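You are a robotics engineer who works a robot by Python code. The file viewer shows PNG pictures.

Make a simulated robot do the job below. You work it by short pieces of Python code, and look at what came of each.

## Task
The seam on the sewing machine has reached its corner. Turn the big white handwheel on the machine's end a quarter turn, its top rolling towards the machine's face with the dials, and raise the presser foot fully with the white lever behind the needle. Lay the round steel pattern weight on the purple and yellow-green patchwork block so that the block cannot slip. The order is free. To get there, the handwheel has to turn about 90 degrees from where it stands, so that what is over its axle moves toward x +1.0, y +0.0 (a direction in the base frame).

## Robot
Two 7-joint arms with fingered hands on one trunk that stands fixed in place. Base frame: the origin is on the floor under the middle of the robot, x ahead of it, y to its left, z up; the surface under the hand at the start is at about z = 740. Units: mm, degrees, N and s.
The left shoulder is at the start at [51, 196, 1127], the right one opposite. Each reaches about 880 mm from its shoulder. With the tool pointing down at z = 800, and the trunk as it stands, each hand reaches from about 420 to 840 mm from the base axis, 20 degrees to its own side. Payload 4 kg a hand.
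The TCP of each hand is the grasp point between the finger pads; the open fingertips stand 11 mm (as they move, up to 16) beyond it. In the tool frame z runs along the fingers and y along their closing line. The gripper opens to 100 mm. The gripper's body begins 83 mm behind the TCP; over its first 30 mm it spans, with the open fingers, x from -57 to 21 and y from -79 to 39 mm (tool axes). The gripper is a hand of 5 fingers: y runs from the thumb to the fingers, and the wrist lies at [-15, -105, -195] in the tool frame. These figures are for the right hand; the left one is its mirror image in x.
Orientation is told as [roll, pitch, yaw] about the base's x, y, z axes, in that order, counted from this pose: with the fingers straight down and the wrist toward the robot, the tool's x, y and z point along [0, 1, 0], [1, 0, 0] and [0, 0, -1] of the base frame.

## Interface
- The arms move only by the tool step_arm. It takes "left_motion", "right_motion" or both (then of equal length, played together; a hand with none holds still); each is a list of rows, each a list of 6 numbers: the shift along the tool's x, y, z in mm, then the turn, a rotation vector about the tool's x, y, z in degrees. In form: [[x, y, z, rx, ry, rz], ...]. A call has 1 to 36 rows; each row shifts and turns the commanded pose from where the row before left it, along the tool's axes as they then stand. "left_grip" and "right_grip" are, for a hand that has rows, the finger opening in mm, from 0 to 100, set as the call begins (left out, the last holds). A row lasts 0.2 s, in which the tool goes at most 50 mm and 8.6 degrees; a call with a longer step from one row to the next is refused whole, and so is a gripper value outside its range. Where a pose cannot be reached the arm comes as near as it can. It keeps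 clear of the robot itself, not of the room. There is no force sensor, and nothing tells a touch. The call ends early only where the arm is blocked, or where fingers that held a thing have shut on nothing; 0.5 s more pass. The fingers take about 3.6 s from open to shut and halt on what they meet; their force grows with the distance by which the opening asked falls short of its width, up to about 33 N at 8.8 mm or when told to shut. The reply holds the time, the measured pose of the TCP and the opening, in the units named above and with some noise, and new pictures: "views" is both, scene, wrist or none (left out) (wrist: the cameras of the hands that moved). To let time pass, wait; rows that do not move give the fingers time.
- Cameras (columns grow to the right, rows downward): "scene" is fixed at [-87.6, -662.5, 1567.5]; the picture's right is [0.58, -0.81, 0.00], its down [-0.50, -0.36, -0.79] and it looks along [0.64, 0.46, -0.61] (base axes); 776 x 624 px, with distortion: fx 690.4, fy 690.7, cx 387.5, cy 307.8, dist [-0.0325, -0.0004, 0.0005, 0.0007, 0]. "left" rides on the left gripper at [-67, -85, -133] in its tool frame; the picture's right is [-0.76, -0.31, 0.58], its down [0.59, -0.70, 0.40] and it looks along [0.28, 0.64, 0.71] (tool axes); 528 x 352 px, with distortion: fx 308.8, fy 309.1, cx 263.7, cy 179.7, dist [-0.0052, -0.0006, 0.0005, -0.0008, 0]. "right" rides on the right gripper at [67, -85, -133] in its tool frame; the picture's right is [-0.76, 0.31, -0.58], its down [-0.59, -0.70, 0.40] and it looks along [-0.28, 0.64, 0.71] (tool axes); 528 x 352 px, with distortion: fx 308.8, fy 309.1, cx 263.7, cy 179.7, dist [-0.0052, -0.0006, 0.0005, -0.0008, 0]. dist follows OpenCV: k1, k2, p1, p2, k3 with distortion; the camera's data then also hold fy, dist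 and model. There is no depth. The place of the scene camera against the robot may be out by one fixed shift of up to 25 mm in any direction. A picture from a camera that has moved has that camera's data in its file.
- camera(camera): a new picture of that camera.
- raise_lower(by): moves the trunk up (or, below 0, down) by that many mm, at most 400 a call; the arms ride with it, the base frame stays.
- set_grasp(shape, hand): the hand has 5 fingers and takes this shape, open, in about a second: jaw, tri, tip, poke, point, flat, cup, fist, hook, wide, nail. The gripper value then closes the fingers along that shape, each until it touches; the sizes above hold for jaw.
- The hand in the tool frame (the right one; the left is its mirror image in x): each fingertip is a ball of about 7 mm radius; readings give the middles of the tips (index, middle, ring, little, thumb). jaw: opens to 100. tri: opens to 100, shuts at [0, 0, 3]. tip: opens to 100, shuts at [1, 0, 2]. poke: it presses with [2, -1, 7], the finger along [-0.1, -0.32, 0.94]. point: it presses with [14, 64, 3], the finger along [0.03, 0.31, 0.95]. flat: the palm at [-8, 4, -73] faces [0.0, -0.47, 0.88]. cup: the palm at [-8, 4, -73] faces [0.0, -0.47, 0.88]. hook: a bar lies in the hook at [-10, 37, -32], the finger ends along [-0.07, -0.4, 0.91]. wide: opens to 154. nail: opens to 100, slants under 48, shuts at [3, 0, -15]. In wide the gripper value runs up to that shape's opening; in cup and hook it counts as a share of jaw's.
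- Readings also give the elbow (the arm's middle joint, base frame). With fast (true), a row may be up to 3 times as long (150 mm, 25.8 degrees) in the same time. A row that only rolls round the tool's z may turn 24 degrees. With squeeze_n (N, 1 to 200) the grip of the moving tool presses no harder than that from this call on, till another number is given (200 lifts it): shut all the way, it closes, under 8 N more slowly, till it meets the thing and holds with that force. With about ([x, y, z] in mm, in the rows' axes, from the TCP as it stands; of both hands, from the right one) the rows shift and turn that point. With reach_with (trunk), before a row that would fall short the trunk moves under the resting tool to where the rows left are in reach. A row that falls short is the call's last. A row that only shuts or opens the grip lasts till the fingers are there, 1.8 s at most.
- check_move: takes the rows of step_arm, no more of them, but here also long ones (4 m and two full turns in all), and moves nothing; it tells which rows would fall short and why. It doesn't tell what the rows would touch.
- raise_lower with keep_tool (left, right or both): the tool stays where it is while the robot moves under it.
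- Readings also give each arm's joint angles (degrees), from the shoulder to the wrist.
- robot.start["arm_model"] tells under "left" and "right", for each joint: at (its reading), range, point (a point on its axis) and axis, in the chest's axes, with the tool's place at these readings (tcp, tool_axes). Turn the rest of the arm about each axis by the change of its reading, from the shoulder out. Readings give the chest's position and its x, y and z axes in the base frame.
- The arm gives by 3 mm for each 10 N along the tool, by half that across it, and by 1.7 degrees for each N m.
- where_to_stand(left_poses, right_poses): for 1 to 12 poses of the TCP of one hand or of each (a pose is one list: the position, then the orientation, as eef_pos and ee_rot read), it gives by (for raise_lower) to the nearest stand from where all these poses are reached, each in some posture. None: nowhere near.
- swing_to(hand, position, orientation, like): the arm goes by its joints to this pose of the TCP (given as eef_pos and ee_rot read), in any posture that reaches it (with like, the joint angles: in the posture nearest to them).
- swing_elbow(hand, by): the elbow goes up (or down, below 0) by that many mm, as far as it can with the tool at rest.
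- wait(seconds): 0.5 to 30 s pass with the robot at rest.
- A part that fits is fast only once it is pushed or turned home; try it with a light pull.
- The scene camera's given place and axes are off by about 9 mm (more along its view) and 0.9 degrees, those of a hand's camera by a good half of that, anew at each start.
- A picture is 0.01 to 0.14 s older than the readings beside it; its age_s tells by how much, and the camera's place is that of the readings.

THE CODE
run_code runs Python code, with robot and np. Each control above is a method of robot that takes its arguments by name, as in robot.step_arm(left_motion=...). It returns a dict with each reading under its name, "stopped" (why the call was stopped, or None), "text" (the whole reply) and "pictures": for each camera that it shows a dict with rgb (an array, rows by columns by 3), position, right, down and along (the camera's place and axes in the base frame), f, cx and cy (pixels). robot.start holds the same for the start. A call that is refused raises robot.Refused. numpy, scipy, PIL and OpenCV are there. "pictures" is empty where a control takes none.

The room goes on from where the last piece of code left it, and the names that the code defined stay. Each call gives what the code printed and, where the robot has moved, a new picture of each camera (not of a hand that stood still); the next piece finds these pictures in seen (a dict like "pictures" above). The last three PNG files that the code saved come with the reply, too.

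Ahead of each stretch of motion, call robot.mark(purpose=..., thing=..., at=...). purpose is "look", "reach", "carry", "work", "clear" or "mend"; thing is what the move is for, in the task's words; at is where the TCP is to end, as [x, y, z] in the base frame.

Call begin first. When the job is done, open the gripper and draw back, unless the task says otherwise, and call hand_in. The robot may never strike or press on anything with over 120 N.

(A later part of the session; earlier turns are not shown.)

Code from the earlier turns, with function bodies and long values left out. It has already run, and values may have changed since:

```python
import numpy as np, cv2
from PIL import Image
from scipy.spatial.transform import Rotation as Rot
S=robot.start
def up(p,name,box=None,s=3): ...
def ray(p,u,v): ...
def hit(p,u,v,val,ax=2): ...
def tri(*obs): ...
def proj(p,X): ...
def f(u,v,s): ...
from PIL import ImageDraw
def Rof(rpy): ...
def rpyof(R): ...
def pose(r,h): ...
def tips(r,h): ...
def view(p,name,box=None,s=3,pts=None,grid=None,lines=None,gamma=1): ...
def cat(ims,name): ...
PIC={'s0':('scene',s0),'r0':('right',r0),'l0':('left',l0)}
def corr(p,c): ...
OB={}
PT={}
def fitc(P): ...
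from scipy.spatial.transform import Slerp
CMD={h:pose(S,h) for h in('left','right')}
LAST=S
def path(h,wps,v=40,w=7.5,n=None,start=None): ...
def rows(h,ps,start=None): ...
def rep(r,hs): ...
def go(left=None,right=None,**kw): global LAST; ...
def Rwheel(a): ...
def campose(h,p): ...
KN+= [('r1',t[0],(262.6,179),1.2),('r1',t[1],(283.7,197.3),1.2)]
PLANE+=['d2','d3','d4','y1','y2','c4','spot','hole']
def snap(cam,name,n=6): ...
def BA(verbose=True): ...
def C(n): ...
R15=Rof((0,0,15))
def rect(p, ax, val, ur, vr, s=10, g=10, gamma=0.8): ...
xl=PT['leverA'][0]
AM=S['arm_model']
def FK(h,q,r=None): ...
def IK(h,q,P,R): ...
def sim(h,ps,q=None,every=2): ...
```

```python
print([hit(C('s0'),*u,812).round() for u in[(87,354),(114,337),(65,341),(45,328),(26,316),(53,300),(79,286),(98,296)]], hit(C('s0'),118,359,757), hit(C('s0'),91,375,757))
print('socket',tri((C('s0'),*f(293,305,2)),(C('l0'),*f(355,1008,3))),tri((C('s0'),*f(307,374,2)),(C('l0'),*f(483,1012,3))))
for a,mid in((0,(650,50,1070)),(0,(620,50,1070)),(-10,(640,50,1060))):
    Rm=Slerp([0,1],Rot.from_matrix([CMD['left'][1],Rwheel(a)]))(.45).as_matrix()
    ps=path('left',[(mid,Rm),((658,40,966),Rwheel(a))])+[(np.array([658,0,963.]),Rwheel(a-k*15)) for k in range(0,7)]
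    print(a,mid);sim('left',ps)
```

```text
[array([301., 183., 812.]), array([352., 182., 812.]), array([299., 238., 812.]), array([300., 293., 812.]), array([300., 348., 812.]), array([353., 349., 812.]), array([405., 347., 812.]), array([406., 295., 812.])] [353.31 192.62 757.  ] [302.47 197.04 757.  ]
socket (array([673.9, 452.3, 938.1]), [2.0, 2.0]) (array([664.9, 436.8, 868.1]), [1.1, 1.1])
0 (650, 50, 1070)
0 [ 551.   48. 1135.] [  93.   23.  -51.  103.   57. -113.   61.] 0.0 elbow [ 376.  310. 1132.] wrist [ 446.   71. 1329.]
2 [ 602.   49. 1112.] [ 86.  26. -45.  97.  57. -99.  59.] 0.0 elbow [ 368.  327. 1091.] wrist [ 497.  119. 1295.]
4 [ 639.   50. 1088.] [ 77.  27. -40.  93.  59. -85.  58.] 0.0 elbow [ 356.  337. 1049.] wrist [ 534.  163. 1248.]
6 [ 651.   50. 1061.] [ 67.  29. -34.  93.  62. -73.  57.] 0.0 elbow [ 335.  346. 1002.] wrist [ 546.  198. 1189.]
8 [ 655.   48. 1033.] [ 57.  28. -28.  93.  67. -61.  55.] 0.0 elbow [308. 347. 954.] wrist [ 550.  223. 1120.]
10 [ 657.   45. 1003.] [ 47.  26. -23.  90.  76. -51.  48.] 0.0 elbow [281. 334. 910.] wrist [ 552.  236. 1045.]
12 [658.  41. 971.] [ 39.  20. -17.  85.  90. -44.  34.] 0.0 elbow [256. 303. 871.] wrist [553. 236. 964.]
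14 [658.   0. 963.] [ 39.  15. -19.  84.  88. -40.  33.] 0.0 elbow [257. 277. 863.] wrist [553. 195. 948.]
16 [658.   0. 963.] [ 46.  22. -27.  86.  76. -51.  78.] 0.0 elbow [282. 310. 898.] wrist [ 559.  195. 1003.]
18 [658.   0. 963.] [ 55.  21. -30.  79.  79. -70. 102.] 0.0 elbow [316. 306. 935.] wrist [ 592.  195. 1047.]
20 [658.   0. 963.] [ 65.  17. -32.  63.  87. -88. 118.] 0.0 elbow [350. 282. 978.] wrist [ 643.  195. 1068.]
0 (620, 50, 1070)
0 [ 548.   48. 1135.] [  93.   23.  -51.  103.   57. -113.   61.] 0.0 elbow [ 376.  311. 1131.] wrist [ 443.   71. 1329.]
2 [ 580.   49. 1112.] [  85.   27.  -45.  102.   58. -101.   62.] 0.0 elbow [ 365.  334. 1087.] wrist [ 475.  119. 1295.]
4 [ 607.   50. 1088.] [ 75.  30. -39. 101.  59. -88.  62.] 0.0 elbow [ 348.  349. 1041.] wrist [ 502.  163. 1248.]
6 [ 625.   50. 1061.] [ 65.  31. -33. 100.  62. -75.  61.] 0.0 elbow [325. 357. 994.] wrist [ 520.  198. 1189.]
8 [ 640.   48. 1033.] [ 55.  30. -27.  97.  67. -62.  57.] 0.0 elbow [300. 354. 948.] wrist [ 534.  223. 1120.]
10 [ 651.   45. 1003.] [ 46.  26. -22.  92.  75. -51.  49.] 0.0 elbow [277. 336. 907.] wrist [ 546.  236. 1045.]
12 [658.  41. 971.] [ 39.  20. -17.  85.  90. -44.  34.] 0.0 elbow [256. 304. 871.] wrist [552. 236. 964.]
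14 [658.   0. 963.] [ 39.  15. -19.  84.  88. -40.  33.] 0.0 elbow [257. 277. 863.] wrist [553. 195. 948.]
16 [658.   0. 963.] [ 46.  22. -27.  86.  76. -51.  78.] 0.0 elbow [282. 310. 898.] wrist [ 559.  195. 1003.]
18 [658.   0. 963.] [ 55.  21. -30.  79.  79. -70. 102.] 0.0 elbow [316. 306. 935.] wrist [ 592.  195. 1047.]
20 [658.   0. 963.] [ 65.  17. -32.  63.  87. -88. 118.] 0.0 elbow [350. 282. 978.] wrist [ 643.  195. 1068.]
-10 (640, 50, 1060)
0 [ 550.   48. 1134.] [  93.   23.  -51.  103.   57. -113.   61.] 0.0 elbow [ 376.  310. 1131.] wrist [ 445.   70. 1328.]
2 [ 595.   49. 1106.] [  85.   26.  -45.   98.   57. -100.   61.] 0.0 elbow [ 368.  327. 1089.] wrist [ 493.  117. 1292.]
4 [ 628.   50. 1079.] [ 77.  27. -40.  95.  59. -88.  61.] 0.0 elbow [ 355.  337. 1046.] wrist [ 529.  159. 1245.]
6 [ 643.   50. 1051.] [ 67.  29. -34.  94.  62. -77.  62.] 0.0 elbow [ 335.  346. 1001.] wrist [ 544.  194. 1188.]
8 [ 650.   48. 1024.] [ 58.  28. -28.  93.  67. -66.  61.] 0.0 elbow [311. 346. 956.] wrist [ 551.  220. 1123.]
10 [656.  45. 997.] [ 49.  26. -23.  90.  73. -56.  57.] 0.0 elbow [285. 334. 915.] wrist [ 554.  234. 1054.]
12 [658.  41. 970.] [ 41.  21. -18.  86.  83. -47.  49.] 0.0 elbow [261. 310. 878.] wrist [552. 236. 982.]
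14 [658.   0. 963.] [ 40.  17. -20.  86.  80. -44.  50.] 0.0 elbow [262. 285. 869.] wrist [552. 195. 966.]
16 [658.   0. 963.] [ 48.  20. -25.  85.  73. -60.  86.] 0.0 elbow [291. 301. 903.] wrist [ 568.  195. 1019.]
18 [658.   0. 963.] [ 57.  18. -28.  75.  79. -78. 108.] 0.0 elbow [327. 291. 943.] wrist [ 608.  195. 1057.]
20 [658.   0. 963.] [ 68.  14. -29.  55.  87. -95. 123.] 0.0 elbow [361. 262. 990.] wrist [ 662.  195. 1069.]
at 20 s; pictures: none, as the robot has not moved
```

```python
robot.mark(purpose='reach',thing='big white handwheel',at=[658,0,963])
r=robot.raise_lower(by=110,keep_tool='both');LAST=r;rep(r,['left','right']);print(r['chest position'],r['chest axes'])
r=robot.set_grasp(shape='tri',hand='left');LAST=r;rep(r,['left'])
for a,mid in((0,(630,50,1070)),(10,(630,50,1070))):
    Rm=Slerp([0,1],Rot.from_matrix([CMD['left'][1],Rwheel(a)]))(.45).as_matrix()
    ps=path('left',[(mid,Rm),((658,40,966),Rwheel(a))])+[(np.array([658,0,963.]),Rwheel(a-k*15)) for k in range(0,7)]
    print(a,mid);sim('left',ps)
```

```text
t 22.6 stopped None
left pos [541.1, 45.9, 1136.9] rot [0.0, 0.1, 0.2] cmd [ 542.    47.2 1138.5] [0.  0.  0.1] gap 99.7
  tips [[-6.0, 55.5, -0.1], [10.9, 56.7, 4.5], [28.1, 57.6, -0.5], [43.1, 53.9, -21.9], [-1.0, -58.5, 2.3]] 
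  q [79.8, 27.0, -58.3, 108.5, 49.5, -105.1, 63.4] elbow [345.2, 326.6, 1184.2]
right pos [554.6, -369.4, 870.9] rot [-0.3, -34.9, 0.1] cmd [ 555. -370.  872.] [  0. -35.  -0.] gap 57.5
  tips [[9.6, 35.9, 4.2], [-7.6, 35.7, 4.4], [-23.0, -16.4, -40.7], [-33.3, -16.0, -48.5], [-0.5, -36.2, 2.7]] 
  q [6.3, 61.5, -28.2, 102.8, -20.7, -24.7, 83.7] elbow [68.9, -490.1, 1066.0]
[12.9, -0.3, 1238.7] [[0.9991, -0.0001, -0.0419], [0.0001, 1.0, 0.0001], [0.0419, -0.0001, 0.9991]]
t 23.5 stopped None
left pos [542.4, 45.9, 1138.6] rot [0.0, 0.0, 0.2] cmd [ 542.    47.2 1138.5] [0.  0.  0.1] gap 99.7
  tips [[-7.6, 55.3, -0.1], [9.5, 57.0, 4.5], [23.8, -15.2, -35.8], [35.3, -14.2, -42.1], [-1.0, -58.5, 2.3]] 
  q [79.9, 27.0, -58.3, 108.5, 49.5, -105.1, 63.4] elbow [345.2, 326.6, 1184.2]
0 (630, 50, 1070)
0 [ 549.   48. 1135.] [  79.   28.  -57.  108.   50. -103.   63.] 0.0 elbow [ 343.  333. 1180.] wrist [ 444.   71. 1329.]
2 [ 587.   49. 1112.] [ 71.  31. -52. 103.  51. -87.  62.] 0.0 elbow [ 325.  352. 1145.] wrist [ 482.  119. 1295.]
4 [ 617.   50. 1088.] [ 63.  33. -46.  98.  55. -73.  59.] 0.0 elbow [ 306.  362. 1110.] wrist [ 512.  163. 1248.]
6 [ 634.   50. 1061.] [ 55.  33. -41.  93.  61. -59.  55.] 0.0 elbow [ 283.  366. 1075.] wrist [ 529.  198. 1189.]
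8 [ 646.   48. 1033.] [ 47.  31. -36.  87.  73. -46.  45.] 0.0 elbow [ 263.  358. 1040.] wrist [ 540.  224. 1120.]
10 [ 654.   45. 1003.] [ 40.  26. -31.  77.  91. -39.  27.] 0.0 elbow [ 248.  332. 1006.] wrist [ 549.  236. 1045.]
12 [658.  41. 971.] [ 36.  17. -21.  65. 109. -42.   5.] 0.0 elbow [238. 284. 976.] wrist [553. 236. 964.]
14 [658.   0. 963.] [ 35.  12. -21.  62. 109. -40.   2.] 0.0 elbow [241. 254. 970.] wrist [553. 195. 948.]
16 [658.   0. 963.] [ 44.  23. -40.  69.  96. -38.  55.] 0.0 elbow [ 263.  311. 1010.] wrist [ 559.  195. 1003.]
18 [658.   0. 963.] [ 54.  24. -49.  64.  96. -53.  86.] 0.0 elbow [ 297.  314. 1052.] wrist [ 592.  195. 1047.]
20 [658.   0. 963.] [ 64.  17. -52.  45. 103. -74. 100.] 0.0 elbow [ 336.  274. 1095.] wrist [ 643.  195. 1068.]
10 (630, 50, 1070)
0 [ 549.   48. 1135.] [  79.   28.  -57.  108.   50. -102.   63.] 0.0 elbow [ 343.  334. 1180.] wrist [ 443.   71. 1329.]
2 [ 587.   49. 1112.] [ 71.  32. -52. 104.  51. -86.  61.] 0.0 elbow [ 322.  356. 1144.] wrist [ 478.  121. 1292.]
4 [ 617.   50. 1088.] [ 62.  34. -46.  99.  54. -69.  57.] 0.0 elbow [ 301.  368. 1107.] wrist [ 507.  166. 1242.]
6 [ 634.   50. 1061.] [ 54.  34. -41.  94.  61. -54.  51.] 0.0 elbow [ 277.  372. 1071.] wrist [ 523.  202. 1180.]
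8 [ 646.   48. 1033.] [ 46.  32. -37.  87.  76. -40.  37.] 0.0 elbow [ 257.  363. 1038.] wrist [ 537.  227. 1108.]
10 [ 654.   45. 1003.] [ 39.  25. -30.  76.  99. -36.  11.] 0.0 elbow [ 244.  328. 1001.] wrist [ 548.  239. 1029.]
12 [658.  41. 971.] [ 36.  14. -18.  61. 117. -45. -13.] 0.0 elbow [241. 271. 974.] wrist [556. 237. 947.]
14 [658.   0. 963.] [ 36.   9. -18.  57. 118. -44. -17.] 0.0 elbow [245. 240. 970.] wrist [557. 195. 930.]
16 [658.   0. 963.] [ 42.  22. -40.  68. 105. -33.  37.] 0.0 elbow [ 257.  308. 1002.] wrist [554. 195. 985.]
18 [658.   0. 963.] [ 54.  27. -54.  67. 101. -43.  77.] 0.0 elbow [ 291.  329. 1053.] wrist [ 579.  195. 1034.]
20 [658.   0. 963.] [ 63.  22. -58.  53. 107. -64.  96.] 0.0 elbow [ 326.  300. 1091.] wrist [ 625.  195. 1064.]
at 23 s; pictures: scene
```

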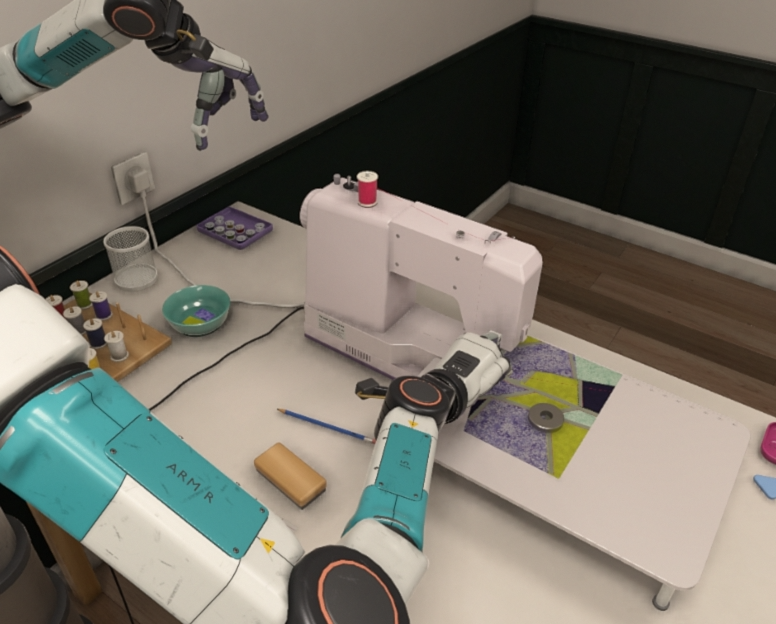

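```python
A0=8
Rm=Slerp([0,1],Rot.from_matrix([CMD['left'][1],Rwheel(A0)]))(.42).as_matrix()
ps=path('left',[((672,44,1070),Rm),((658,40,964),Rwheel(A0))])
sim('left',ps,every=3)
r=go(left=ps)
snap('left','l1',4);snap('scene','s2',2);snap('right','r6',4)
def circ(c,R,n=60): t=np.linspace(0,2*np.pi,n);return np.array(c)+R*np.c_[np.cos(t),0*t,np.sin(t)]
rl1=r
view(C('l1'),'a.png',(150,120,440,352),5,grid=10,pts=tips(r,'left'),lines=[circ((658,4,963),35.5)])
view(C('s2'),'b.png',(220,150,380,270),8,grid=10,pts=tips(r,'left'),lines=[circ((658,4,963),35.5)],gamma=.7)
```

```text
0 [ 554.   47. 1134.] [  79.   28.  -57.  107.   49. -102.   62.] 0.0 elbow [ 344.  332. 1181.] wrist [ 448.   70. 1328.]
3 [ 648.   45. 1096.] [ 69.  28. -50.  90.  52. -74.  54.] 0.0 elbow [ 328.  338. 1133.] wrist [ 539.  139. 1265.]
6 [ 672.   43. 1056.] [ 57.  29. -42.  83.  63. -53.  45.] 0.0 elbow [ 299.  344. 1078.] wrist [ 562.  195. 1176.]
9 [ 670.   42. 1014.] [ 45.  26. -33.  76.  87. -39.  23.] 0.0 elbow [ 264.  330. 1021.] wrist [ 562.  229. 1067.]
12 [660.  40. 969.] [ 36.  14. -17.  60. 114. -45. -10.] 0.0 elbow [242. 268. 974.] wrist [557. 236. 948.]
13 [658.  40. 964.] [ 35.  12. -16.  58. 116. -47. -13.] 0.0 elbow [241. 260. 972.] wrist [556. 235. 934.]
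t 26.8 stopped None
left pos [658.0, 38.6, 964.2] rot [-90.2, -7.9, 0.0] cmd [658.  40. 964.] [-90.  -8.   0.] gap 99.7
  tips [[-7.6, 55.3, -0.1], [9.5, 57.0, 4.5], [24.7, -16.2, -39.8], [32.9, -16.3, -49.4], [-1.0, -58.5, 2.3]] 
  q [35.0, 11.3, -13.9, 58.5, 114.5, -48.0, -12.2] elbow [238.8, 255.0, 970.0]
l1 tcp [657.53  38.07 964.38] [-90.28  -7.69   0.05] sd [0. 0. 0.]
r6 tcp [ 555.61 -368.8   870.33] [ -0.04 -34.87  -0.08] sd [0. 0. 0.]
at 27 s; pictures: scene, left, a.png, b.png
```

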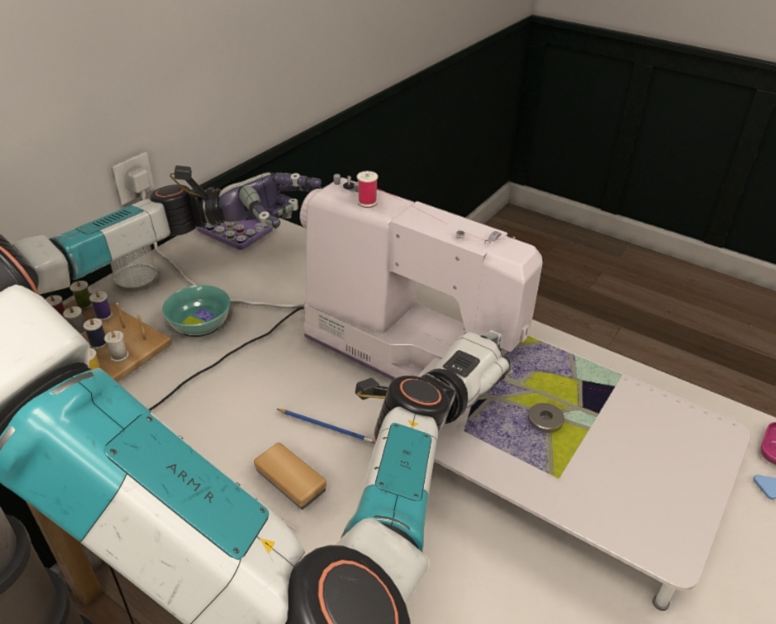

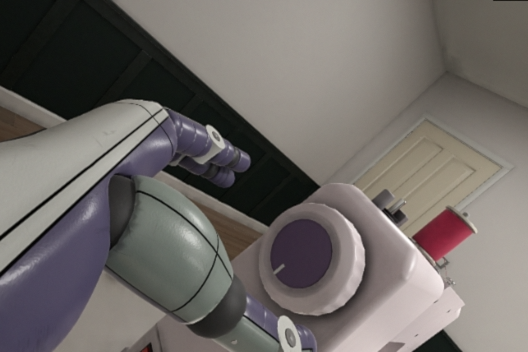

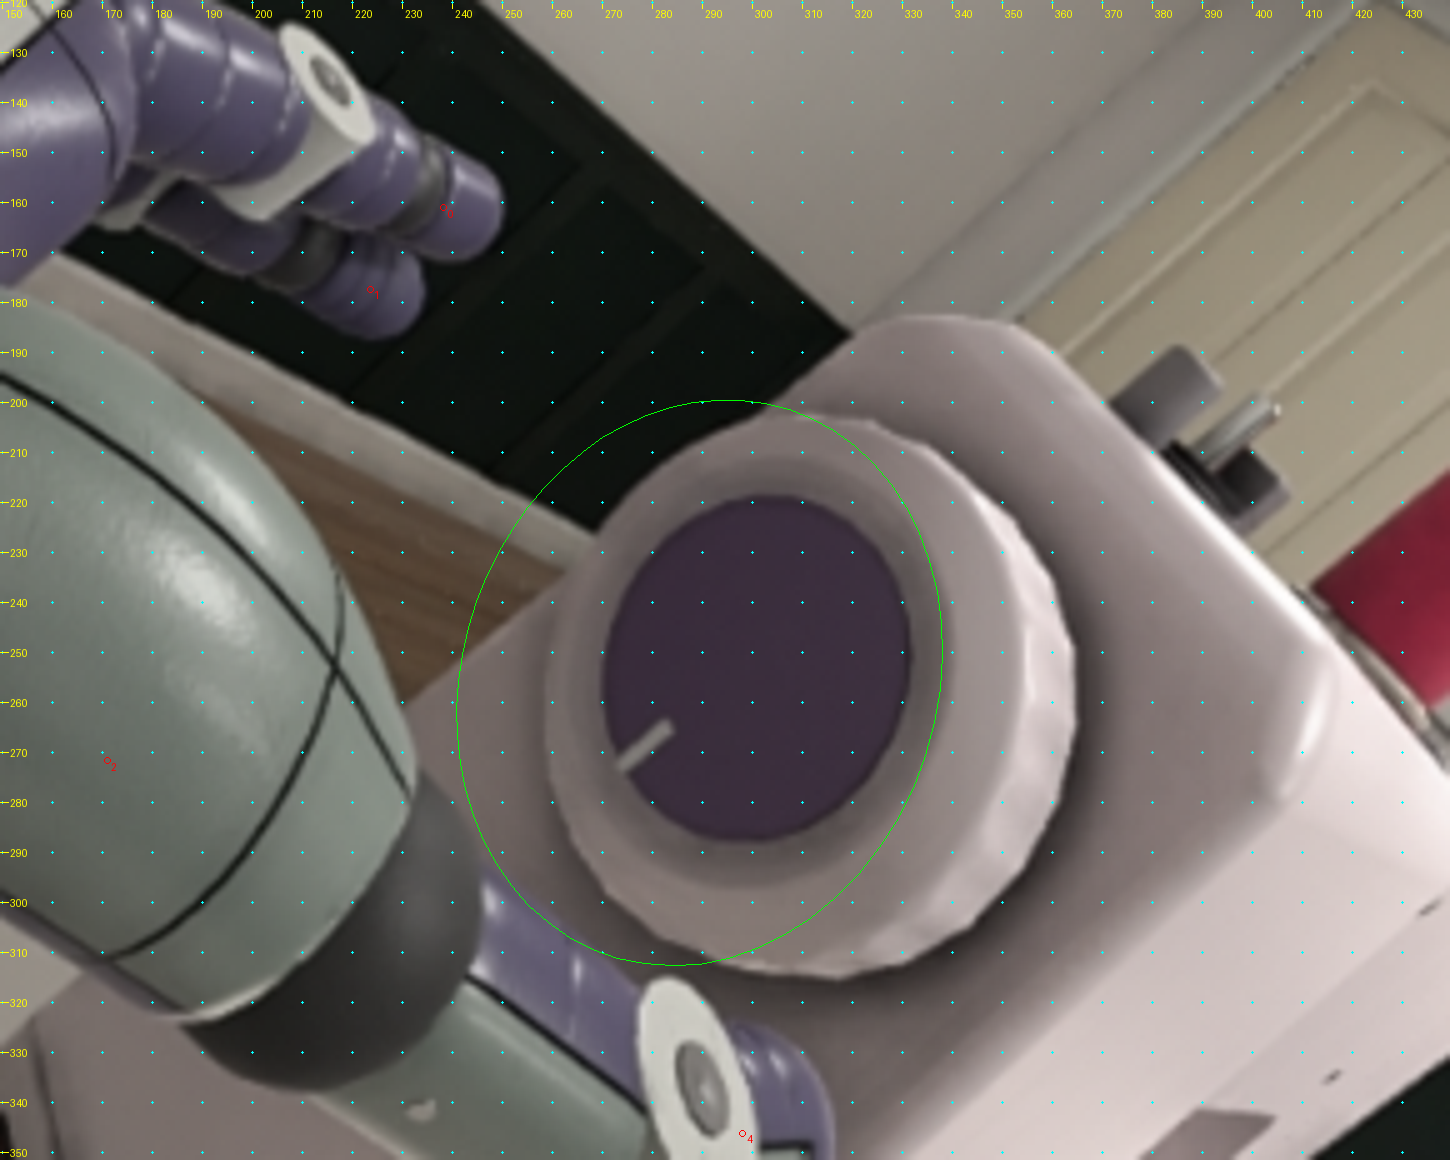

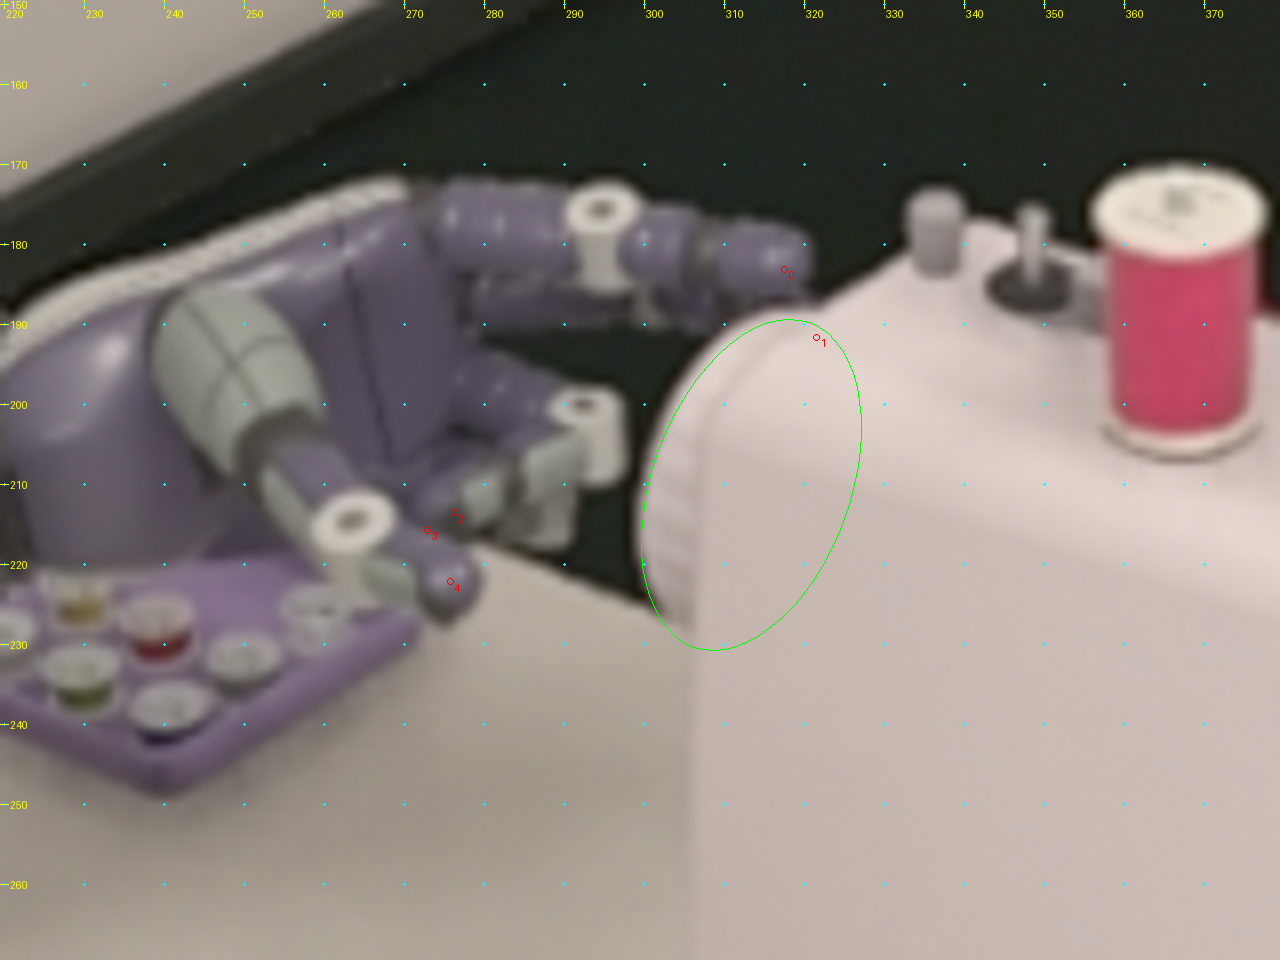

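```python
t=np.array([658,38.8,964.2])+np.array(rl1['left_fingertips'])@Rwheel(A0).T
KN+=[('s2',t[0],(316.3,182.2),1),('s2',t[4],(275,222.5),1)]
P,R=campose('left',PIC['l1'][1]);t=P+np.array(rl1['left_fingertips'])@R.T
KN+=[('l1',t[0],(239.8,161.3),1.2),('l1',t[1],(224.3,177.3),1.2)]
OB['knob']['l1']=(389,193);OB['pin']['l1']=(403,201.5);OB['knob']['s0']=(336.3,175.6);OB['pin']['s0']=(348.5,176.2)
OB['screw4']={'l1':(435,301),'s1':(397.3,235.4)};OB['screw3']['l1']=(416,335)
print(proj(C('l1'),[PT['screw3'],PT['screw2'],PT['screw'],hit(C('s1'),397.3,235.4,617,0)]))
```

```text
[[400.14 333.16]
 [452.19 312.06]
 [417.74 335.95]
 [438.92 302.43]]
at 27 s; pictures: none, as the robot has not moved
```

```python
del OB['screw3']['l1'];OB['screw']['l1']=(416,335)
BA(['knob','pin','spool','screw4','screw','leverA','seam','basec'])
def disc(name,yv,seed):
    a=np.asarray(PIC[name][1]['rgb']).astype(float).mean(2)
    from scipy.ndimage import map_coordinates as mc
    o=[]
    for th in np.linspace(0,2*np.pi,48,endpoint=False):
        rr=np.arange(15,60,.1);v=mc(a,[seed[1]+rr*np.sin(th),seed[0]+rr*np.cos(th)],order=1)
        i=np.argmax(v>v[:30].mean()+15);o.append((seed[0]+rr[i]*np.cos(th),seed[1]+rr[i]*np.sin(th)))
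    Pp=np.array([hit(C(name),*u,yv,1)[[0,2]] for u in o]);c,R=fitc(Pp)
    for th in(3,1.5,.7):
        k=np.abs(np.linalg.norm(Pp-c,axis=1)-R)<th;c,R=fitc(Pp[k])
    return c,R,k.sum()
rim=[(259,255),(262,284),(272,301),(286,310),(262,238),(272,222),(290,208),(310,202.5),(336,209),(348,224),(354,245),(352,272),(342,294),(325,309),(305,313.5)]
for yv in(6,3,0,-3,-6): print(yv,disc('l1',yv,(301,253)),fitc([hit(C('l1'),*u,yv,1)[[0,2]] for u in rim]))
for u in [(326.5,148),(336.5,140),(364,197.5),(374.5,191),(339,169),(355,162),(360,157),(335,169)]:
    o,d=ray(C('l0'),*u); print(u,np.degrees(np.arctan2(d[2],d[0])),hit(C('l0'),*u,985,2),hit(C('l0'),*u,947,2),hit(C('l0'),*u,996,2))
print(o)
for yv in(6,3,0,-3): print(yv,fitc([hit(C('s0'),*u,yv,1)[[0,2]] for u in [(316,188),(308,192.5),(302,202),(299.3,213),(300.5,223)]]))
```

```text
screw [ 617.97 -289.87  955.12] [1.39 0.81 0.85]
knob [ 664.27  -42.06 1037.87] [1.03 1.07 0.96]
pin [ 664.35  -66.1  1043.4 ] [1.16 1.18 1.02]
spool [ 642.68 -117.17 1069.16] [1.66 1.18 1.47]
basec [590.75 -15.19 747.26] [2.14 1.74 2.92]
leverA [ 628.29 -331.64  851.98] [1.98 0.8  1.13]
seam [ 618.32 -328.53  881.24] [1.8  0.78 0.96]
screw4 [ 618.53 -188.92 1005.03] [1.35 1.36 1.01]
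{'scene': array([-9.35, 22.64, 11.3 , -0.21,  1.07, -0.05]), 'right': array([ 4.58,  1.32, 14.29,  0.66,  0.32, -0.11]), 'left': array([ 3.47,  1.33, -4.86, -0.04,  0.68, -0.05])} {'l0': array([-0.13, -0.19, -0.26]), 'r0': array([ 0.07, -0.07,  0.43]), 'r1': array([ 0.4 ,  0.57, -0.22]), 'r2': array([-0.88,  0.42, -0.03]), 'r4': array([-0.52,  0.2 , -0.48]), 'r5': array([ 0.75, -1.09,  2.38]), 'l1': array([0.06, 0.14, 0.24])}
{('kn', 8, 's0'): array([ 0.2, -2.6]), ('kn', 9, 'r0'): array([-1.2,  1.9])}
6 (array([649.88, 971.72]), np.float64(21.464811492484362), np.int64(46)) (array([647.39, 972.64]), np.float64(33.23994304502321))
3 (array([651.5 , 970.84]), np.float64(21.8513788106427), np.int64(46)) (array([648.97, 971.77]), np.float64(33.838572836968346))
0 (array([653.13, 969.96]), np.float64(22.23794612878265), np.int64(46)) (array([650.55, 970.91]), np.float64(34.43720262890881))
-3 (array([654.76, 969.08]), np.float64(22.624513446920584), np.int64(46)) (array([652.13, 970.04]), np.float64(35.03583242087473))
-6 (array([656.38, 968.2 ]), np.float64(23.011080765046493), np.int64(46)) (array([653.71, 969.18]), np.float64(35.63446221282238))
(326.5, 148) -50.94309295877203 [685.63  -0.98 985.  ] [716.46   1.85 947.  ] [676.7  -1.8 996. ]
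(336.5, 140) -50.88217071492896 [686.13 -15.49 985.  ] [717.04 -14.57 947.  ] [677.19 -15.75 996.  ]
(364, 197.5) -61.96697653298923 [605.46  -3.47 985.  ] [625.69  -0.96 947.  ] [599.6   -4.19 996.  ]
(374.5, 191) -62.052751808147526 [604.9  -15.42 985.  ] [625.06 -14.5  947.  ] [599.07 -15.69 996.  ]
(339, 169) -55.329629910135615 [651.21   0.89 985.  ] [677.49   3.97 947.  ] [643.6  -0.  996. ]
(355, 162) -55.98744322125872 [646.37 -17.21 985.  ] [672.01 -16.52 947.  ] [638.95 -17.41 996.  ]
(360, 157) -55.78844318612496 [647.83 -24.47 985.  ] [673.66 -24.74 947.  ] [640.35 -24.39 996.  ]
(335, 169) -54.90687872361669 [654.36   4.48 985.  ] [681.06   8.04 947.  ] [646.63   3.45 996.  ]
[ 452.45  -22.41 1272.37]
6 (array([659.1, 965.4]), np.float64(34.85721930789088))
3 (array([655.68, 968.01]), np.float64(34.69968269252749))
0 (array([652.26, 970.62]), np.float64(34.542146077189656))
-3 (array([648.84, 973.23]), np.float64(34.38460946184726))
at 27 s; pictures: none, as the robot has not moved
```

```python
WC=np.array([651.5,3,970.7])
def markang(name,u1,u2):
    a,b=[hit(C(name),*u,3,1) for u in(u1,u2)];d=b-a;e=b-WC
    return np.degrees(np.arctan2(d[0],d[2]))%360,np.degrees(np.arctan2(e[0],e[2]))%360
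print('mark',markang('l1',(283.5,264.5),(273.8,273)))
G=np.array([651.5,-3.3,970.7])
r=go(left=path('left',[((652,22,970),None),(G,None)],v=12),left_grip=84,squeeze_n=20)
r=go(left=[CMD['left']],left_grip=55)
snap('left','l2',3)
view(C('l2'),'a.png',(150,120,440,352),4,grid=10,pts=tips(r,'left'),lines=[circ((651.5,-1,970.7),34.7),circ(WC,21.85)])
```

```text
mark (np.float64(180.35777715068096), np.float64(178.91105834688628))
t 28.3 stopped None
left pos [651.2, -2.9, 970.7] rot [-90.1, -7.9, -0.2] cmd [651.5  -3.3 970.7] [-90.  -8.  -0.] gap 79.1
  tips [[-8.6, 48.8, 1.5], [9.2, 48.4, 4.8], [24.7, -16.2, -39.8], [32.9, -16.3, -49.4], [-0.1, -49.8, 3.6]] 
  q [33.9, 8.6, -16.2, 62.4, 111.3, -43.3, -9.5] elbow [234.4, 237.4, 964.3]
t 29.6 stopped None
left pos [653.2, -4.5, 970.4] rot [-90.2, -7.8, -0.1] cmd [651.5  -3.3 970.7] [-90.  -8.  -0.] gap 60.3
  tips [[-8.8, 36.8, 4.2], [9.0, 37.8, 4.1], [22.9, -18.6, -47.1], [32.2, -17.1, -56.6], [0.2, -40.0, 3.2]] 
  q [34.0, 8.6, -16.3, 62.2, 111.3, -43.4, -9.5] elbow [234.4, 237.4, 964.3]
l2 tcp [652.51  -2.35 971.64] [-90.02  -7.6    0.04] sd [0. 0. 0.]
at 30 s; pictures: scene, left, a.png
```

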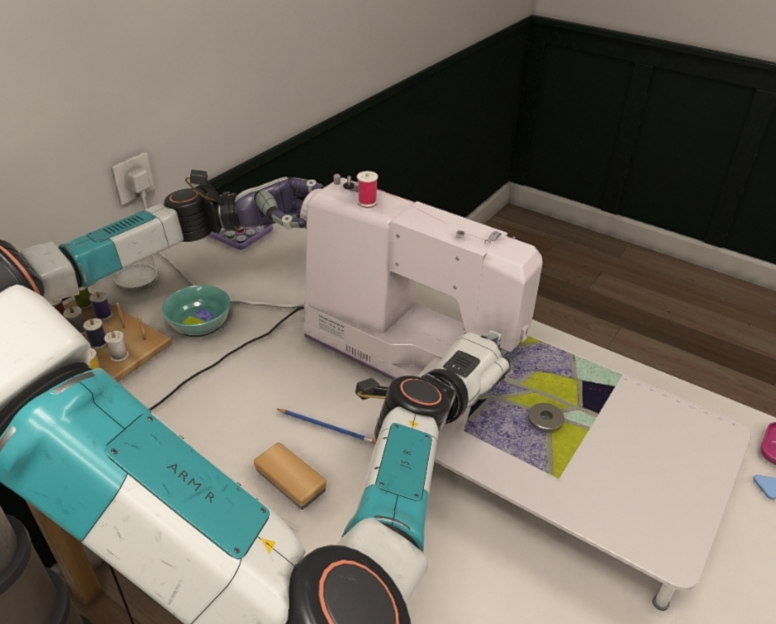

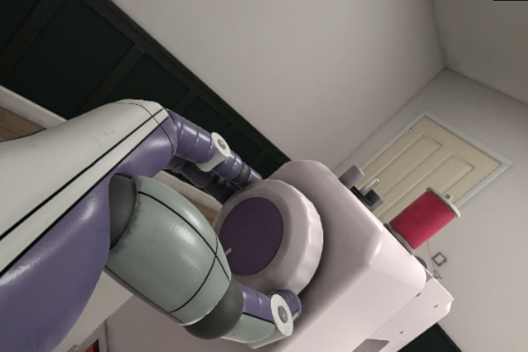

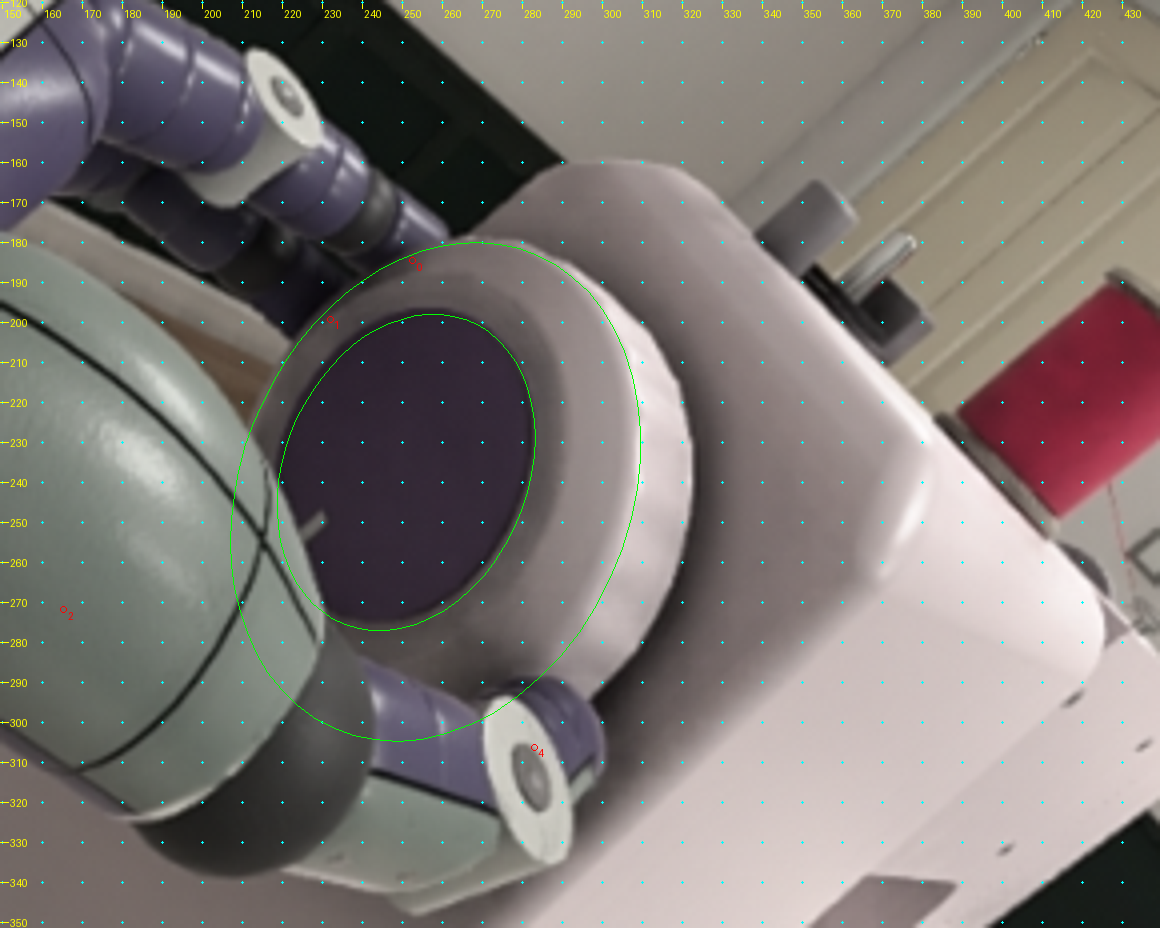

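```python
robot.mark(purpose='work',thing='big white handwheel',at=[652,-3,971])
ang=np.cumsum([4,9,12,13,14,13,12,9,4])
ctr=np.array([651.7,-3.3,970.7])
ps=[(ctr+Rwheel(A0-a)@np.array([0,.7,0]),Rwheel(A0-a)) for a in ang]
print(robot.check_move(left_motion=rows('left',ps))['text'][:60])
r=go(left=ps)
snap('left','l3',3);snap('right','r7',3)
view(C('l3'),'a.png',(150,120,440,352),4,grid=10,pts=tips(r,'left'),lines=[circ((651.5,-1,970.7),34.7),circ(WC,21.85)])
cat([rect(C(k),0,xl,(-305,-370),(910,820),9) for k in('r6','r7')],'b.png')
```

```text
every row is in reach
left fingertips at the last pose, as n
t 31.8 stopped None
left pos [652.1, -3.3, 969.1] rot [-90.7, 82.2, -0.5] cmd [651.8   -3.3  970.01] [-90.  82.  -0.] gap 59.2
  tips [[-8.8, 36.8, 4.2], [9.0, 37.8, 4.1], [23.3, -18.7, -54.7], [31.9, -17.1, -62.0], [-0.9, -39.3, 3.1]] 
  q [59.7, 20.5, -49.7, 55.6, 98.8, -68.7, 100.6] elbow [322.1, 293.3, 1075.4]
l3 tcp [651.17  -2.86 971.11] [-90.01  82.31   0.05] sd [0. 0. 0.]
r7 tcp [ 555.7  -368.7   870.19] [ -0.02 -34.86  -0.1 ] sd [0. 0. 0.]
at 32 s; pictures: scene, left, a.png, b.png
```

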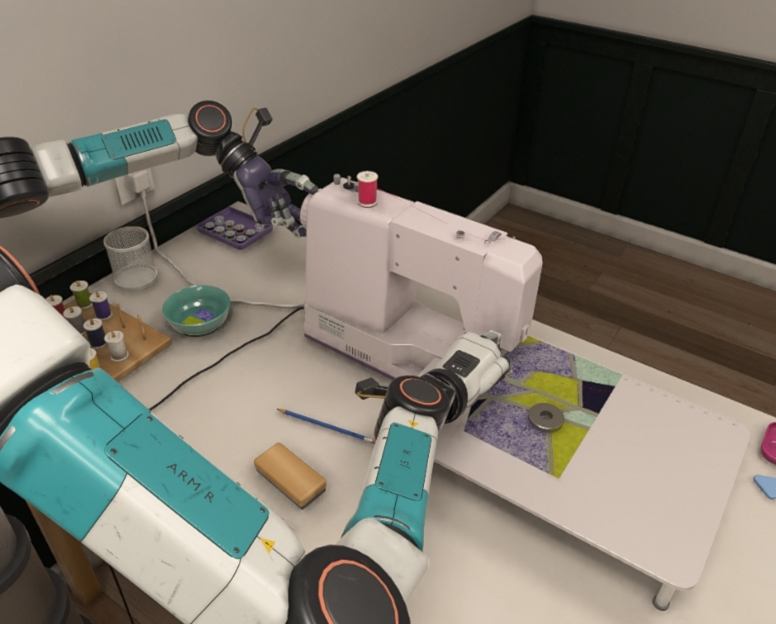

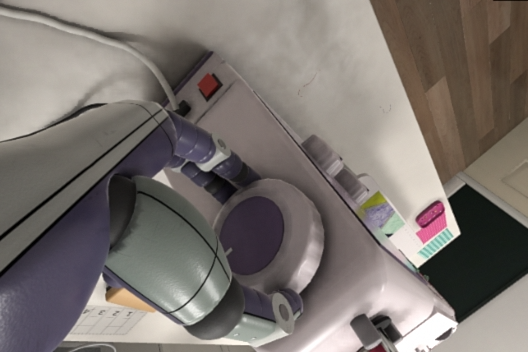

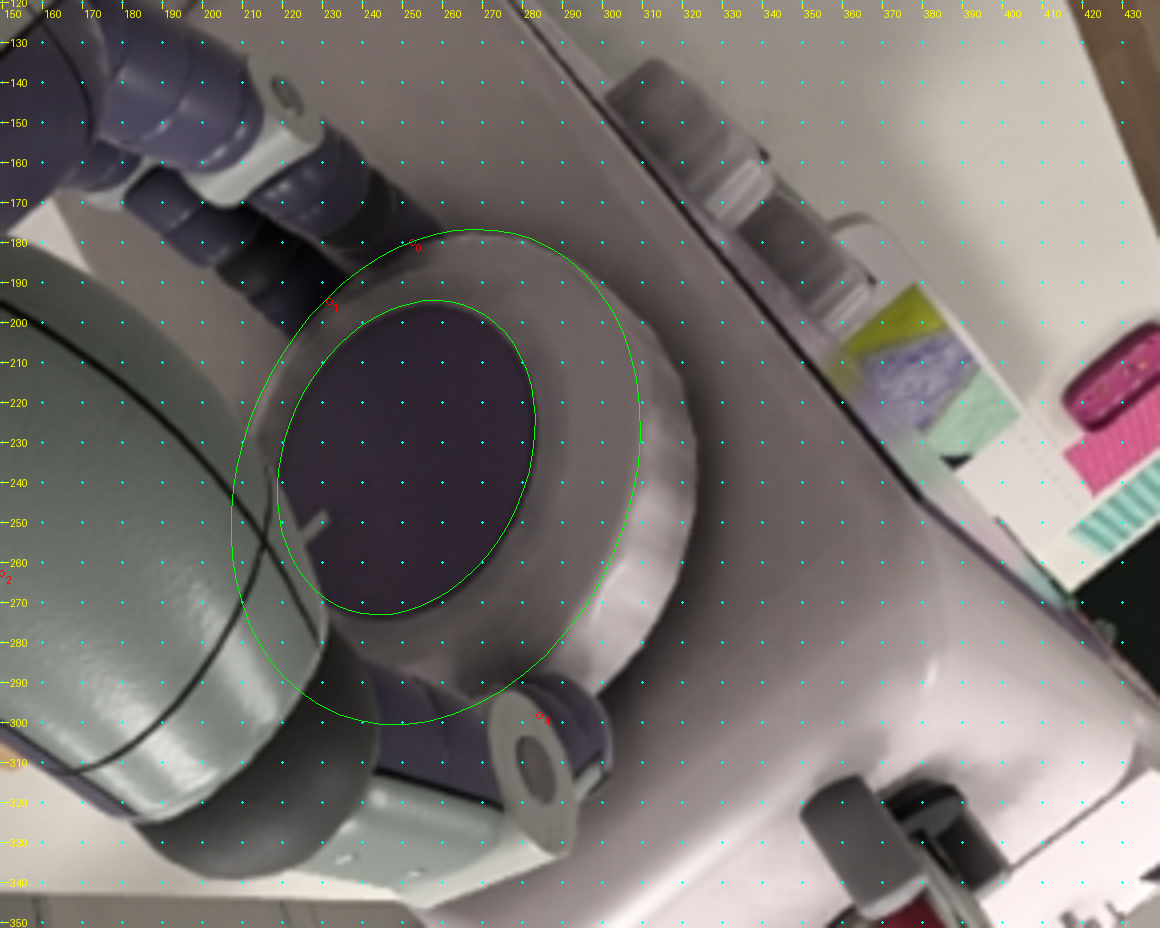

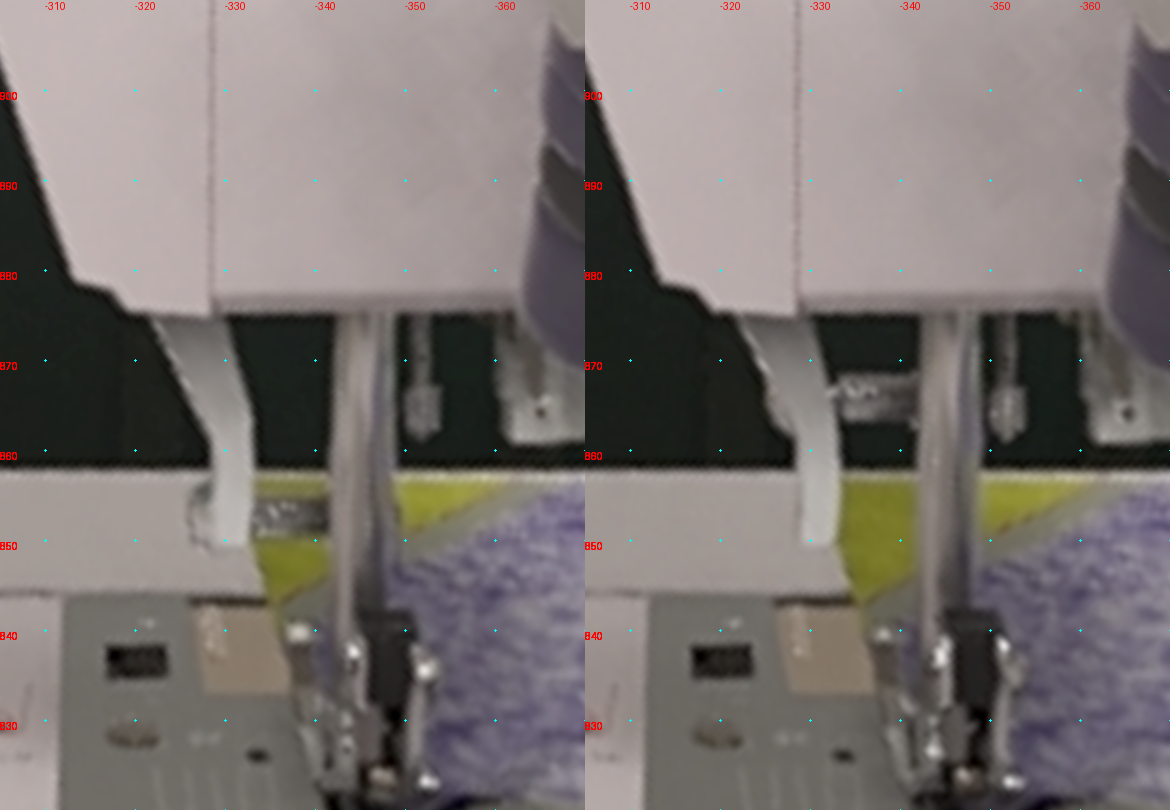

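```python
robot.mark(purpose='clear',thing='big white handwheel',at=[640,65,975])
P,R=CMD['left']
ps=[(P,R)]*5+[(P+np.array(d),R) for d in[(0,6,0),(0,22,0),(-4,44,2),(-10,61,4),(-12,68,5)]]
r=go(left=ps,left_grip=92,squeeze_n=200)
snap('left','l4',3)
view(C('l4'),'a.png',(220,160,420,340),6,grid=10,lines=[circ(WC,21.85)])
```

```text
t 35.2 stopped None
left pos [640.9, 64.2, 974.7] rot [-88.6, 82.2, 1.5] cmd [639.8   64.7  975.01] [-90.  82.  -0.] gap 93.4
  tips [[-10.1, 51.4, 1.0], [9.4, 53.6, 3.8], [24.3, -15.3, -39.8], [33.0, -16.3, -48.5], [-0.5, -53.2, 3.4]] 
  q [57.5, 27.9, -46.5, 59.8, 100.9, -72.8, 98.6] elbow [299.0, 334.9, 1075.6]
l4 tcp [642.91  63.21 975.38] [-87.99  82.11   2.14] sd [0. 0. 0.]
at 35 s; pictures: scene, left, a.png
```

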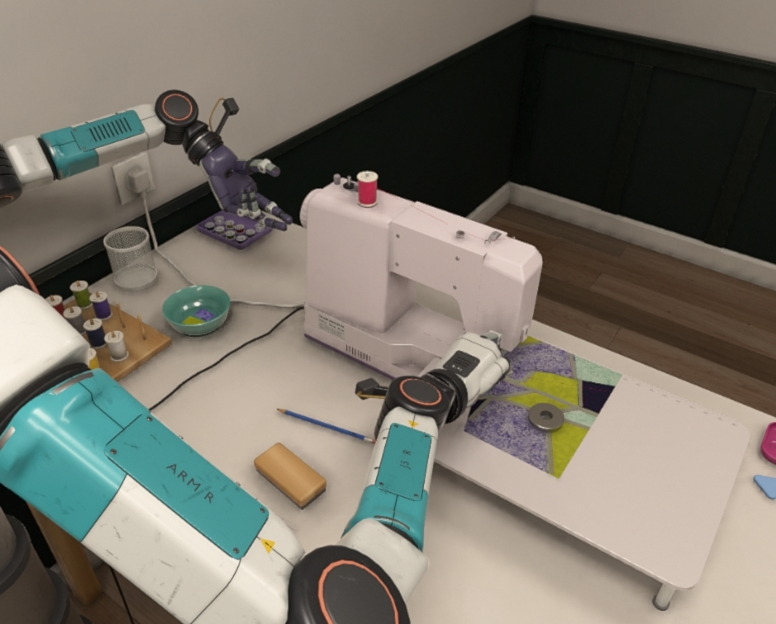

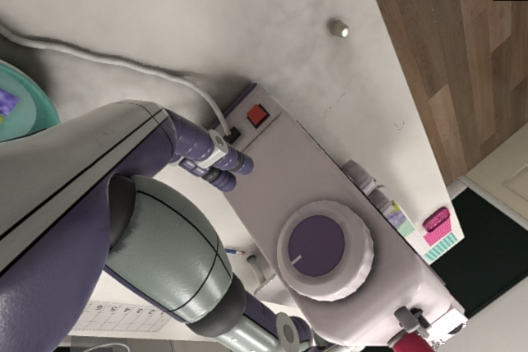

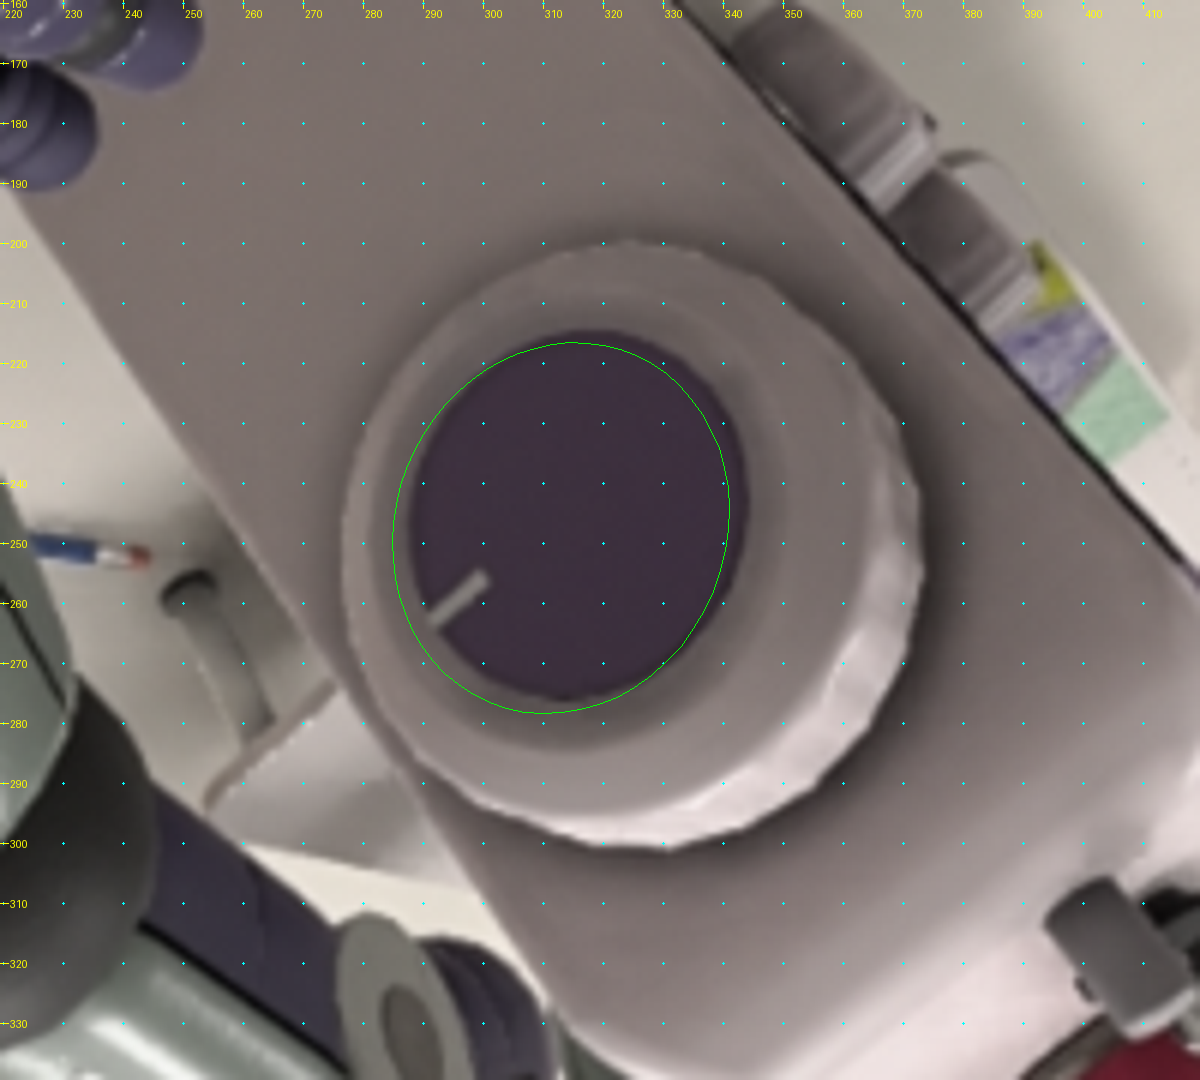

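```python
print('mark',markang('l4',(300.2,255.3),(291.3,263.2)))
robot.mark(purpose='reach',thing='white presser foot lever',at=[580,-355,830])
r=robot.set_grasp(shape='point',hand='right');LAST=r;rep(r,['right'])
snap('right','r8',3);snap('scene','s3',2)
view(C('r8'),'a.png',(100,60,528,352),4,grid=10,pts=tips(r,'right'),gamma=.7)
view(C('s3'),'b.png',(340,300,560,460),6,grid=10,pts=tips(r,'right'),gamma=.7)
```

```text
mark (np.float64(270.62323117820813), np.float64(268.8385421670693))
t 36.8 stopped None
right pos [554.2, -369.0, 871.3] rot [-0.2, -35.0, 0.0] cmd [ 555. -370.  872.] [  0. -35.  -0.] gap 0.0
  tips [[14.4, 63.2, -3.7], [-9.8, -18.9, -41.3], [-22.8, -21.7, -43.5], [-36.7, -18.6, -47.9], [19.2, 33.1, -26.1]] 
  q [6.2, 61.4, -28.0, 102.9, -20.8, -24.9, 83.7] elbow [69.3, -490.8, 1064.6]
r8 tcp [ 555.11 -368.35  870.3 ] [  0.01 -34.96  -0.18] sd [0. 0. 0.]
at 37 s; pictures: scene, right, a.png, b.png
```

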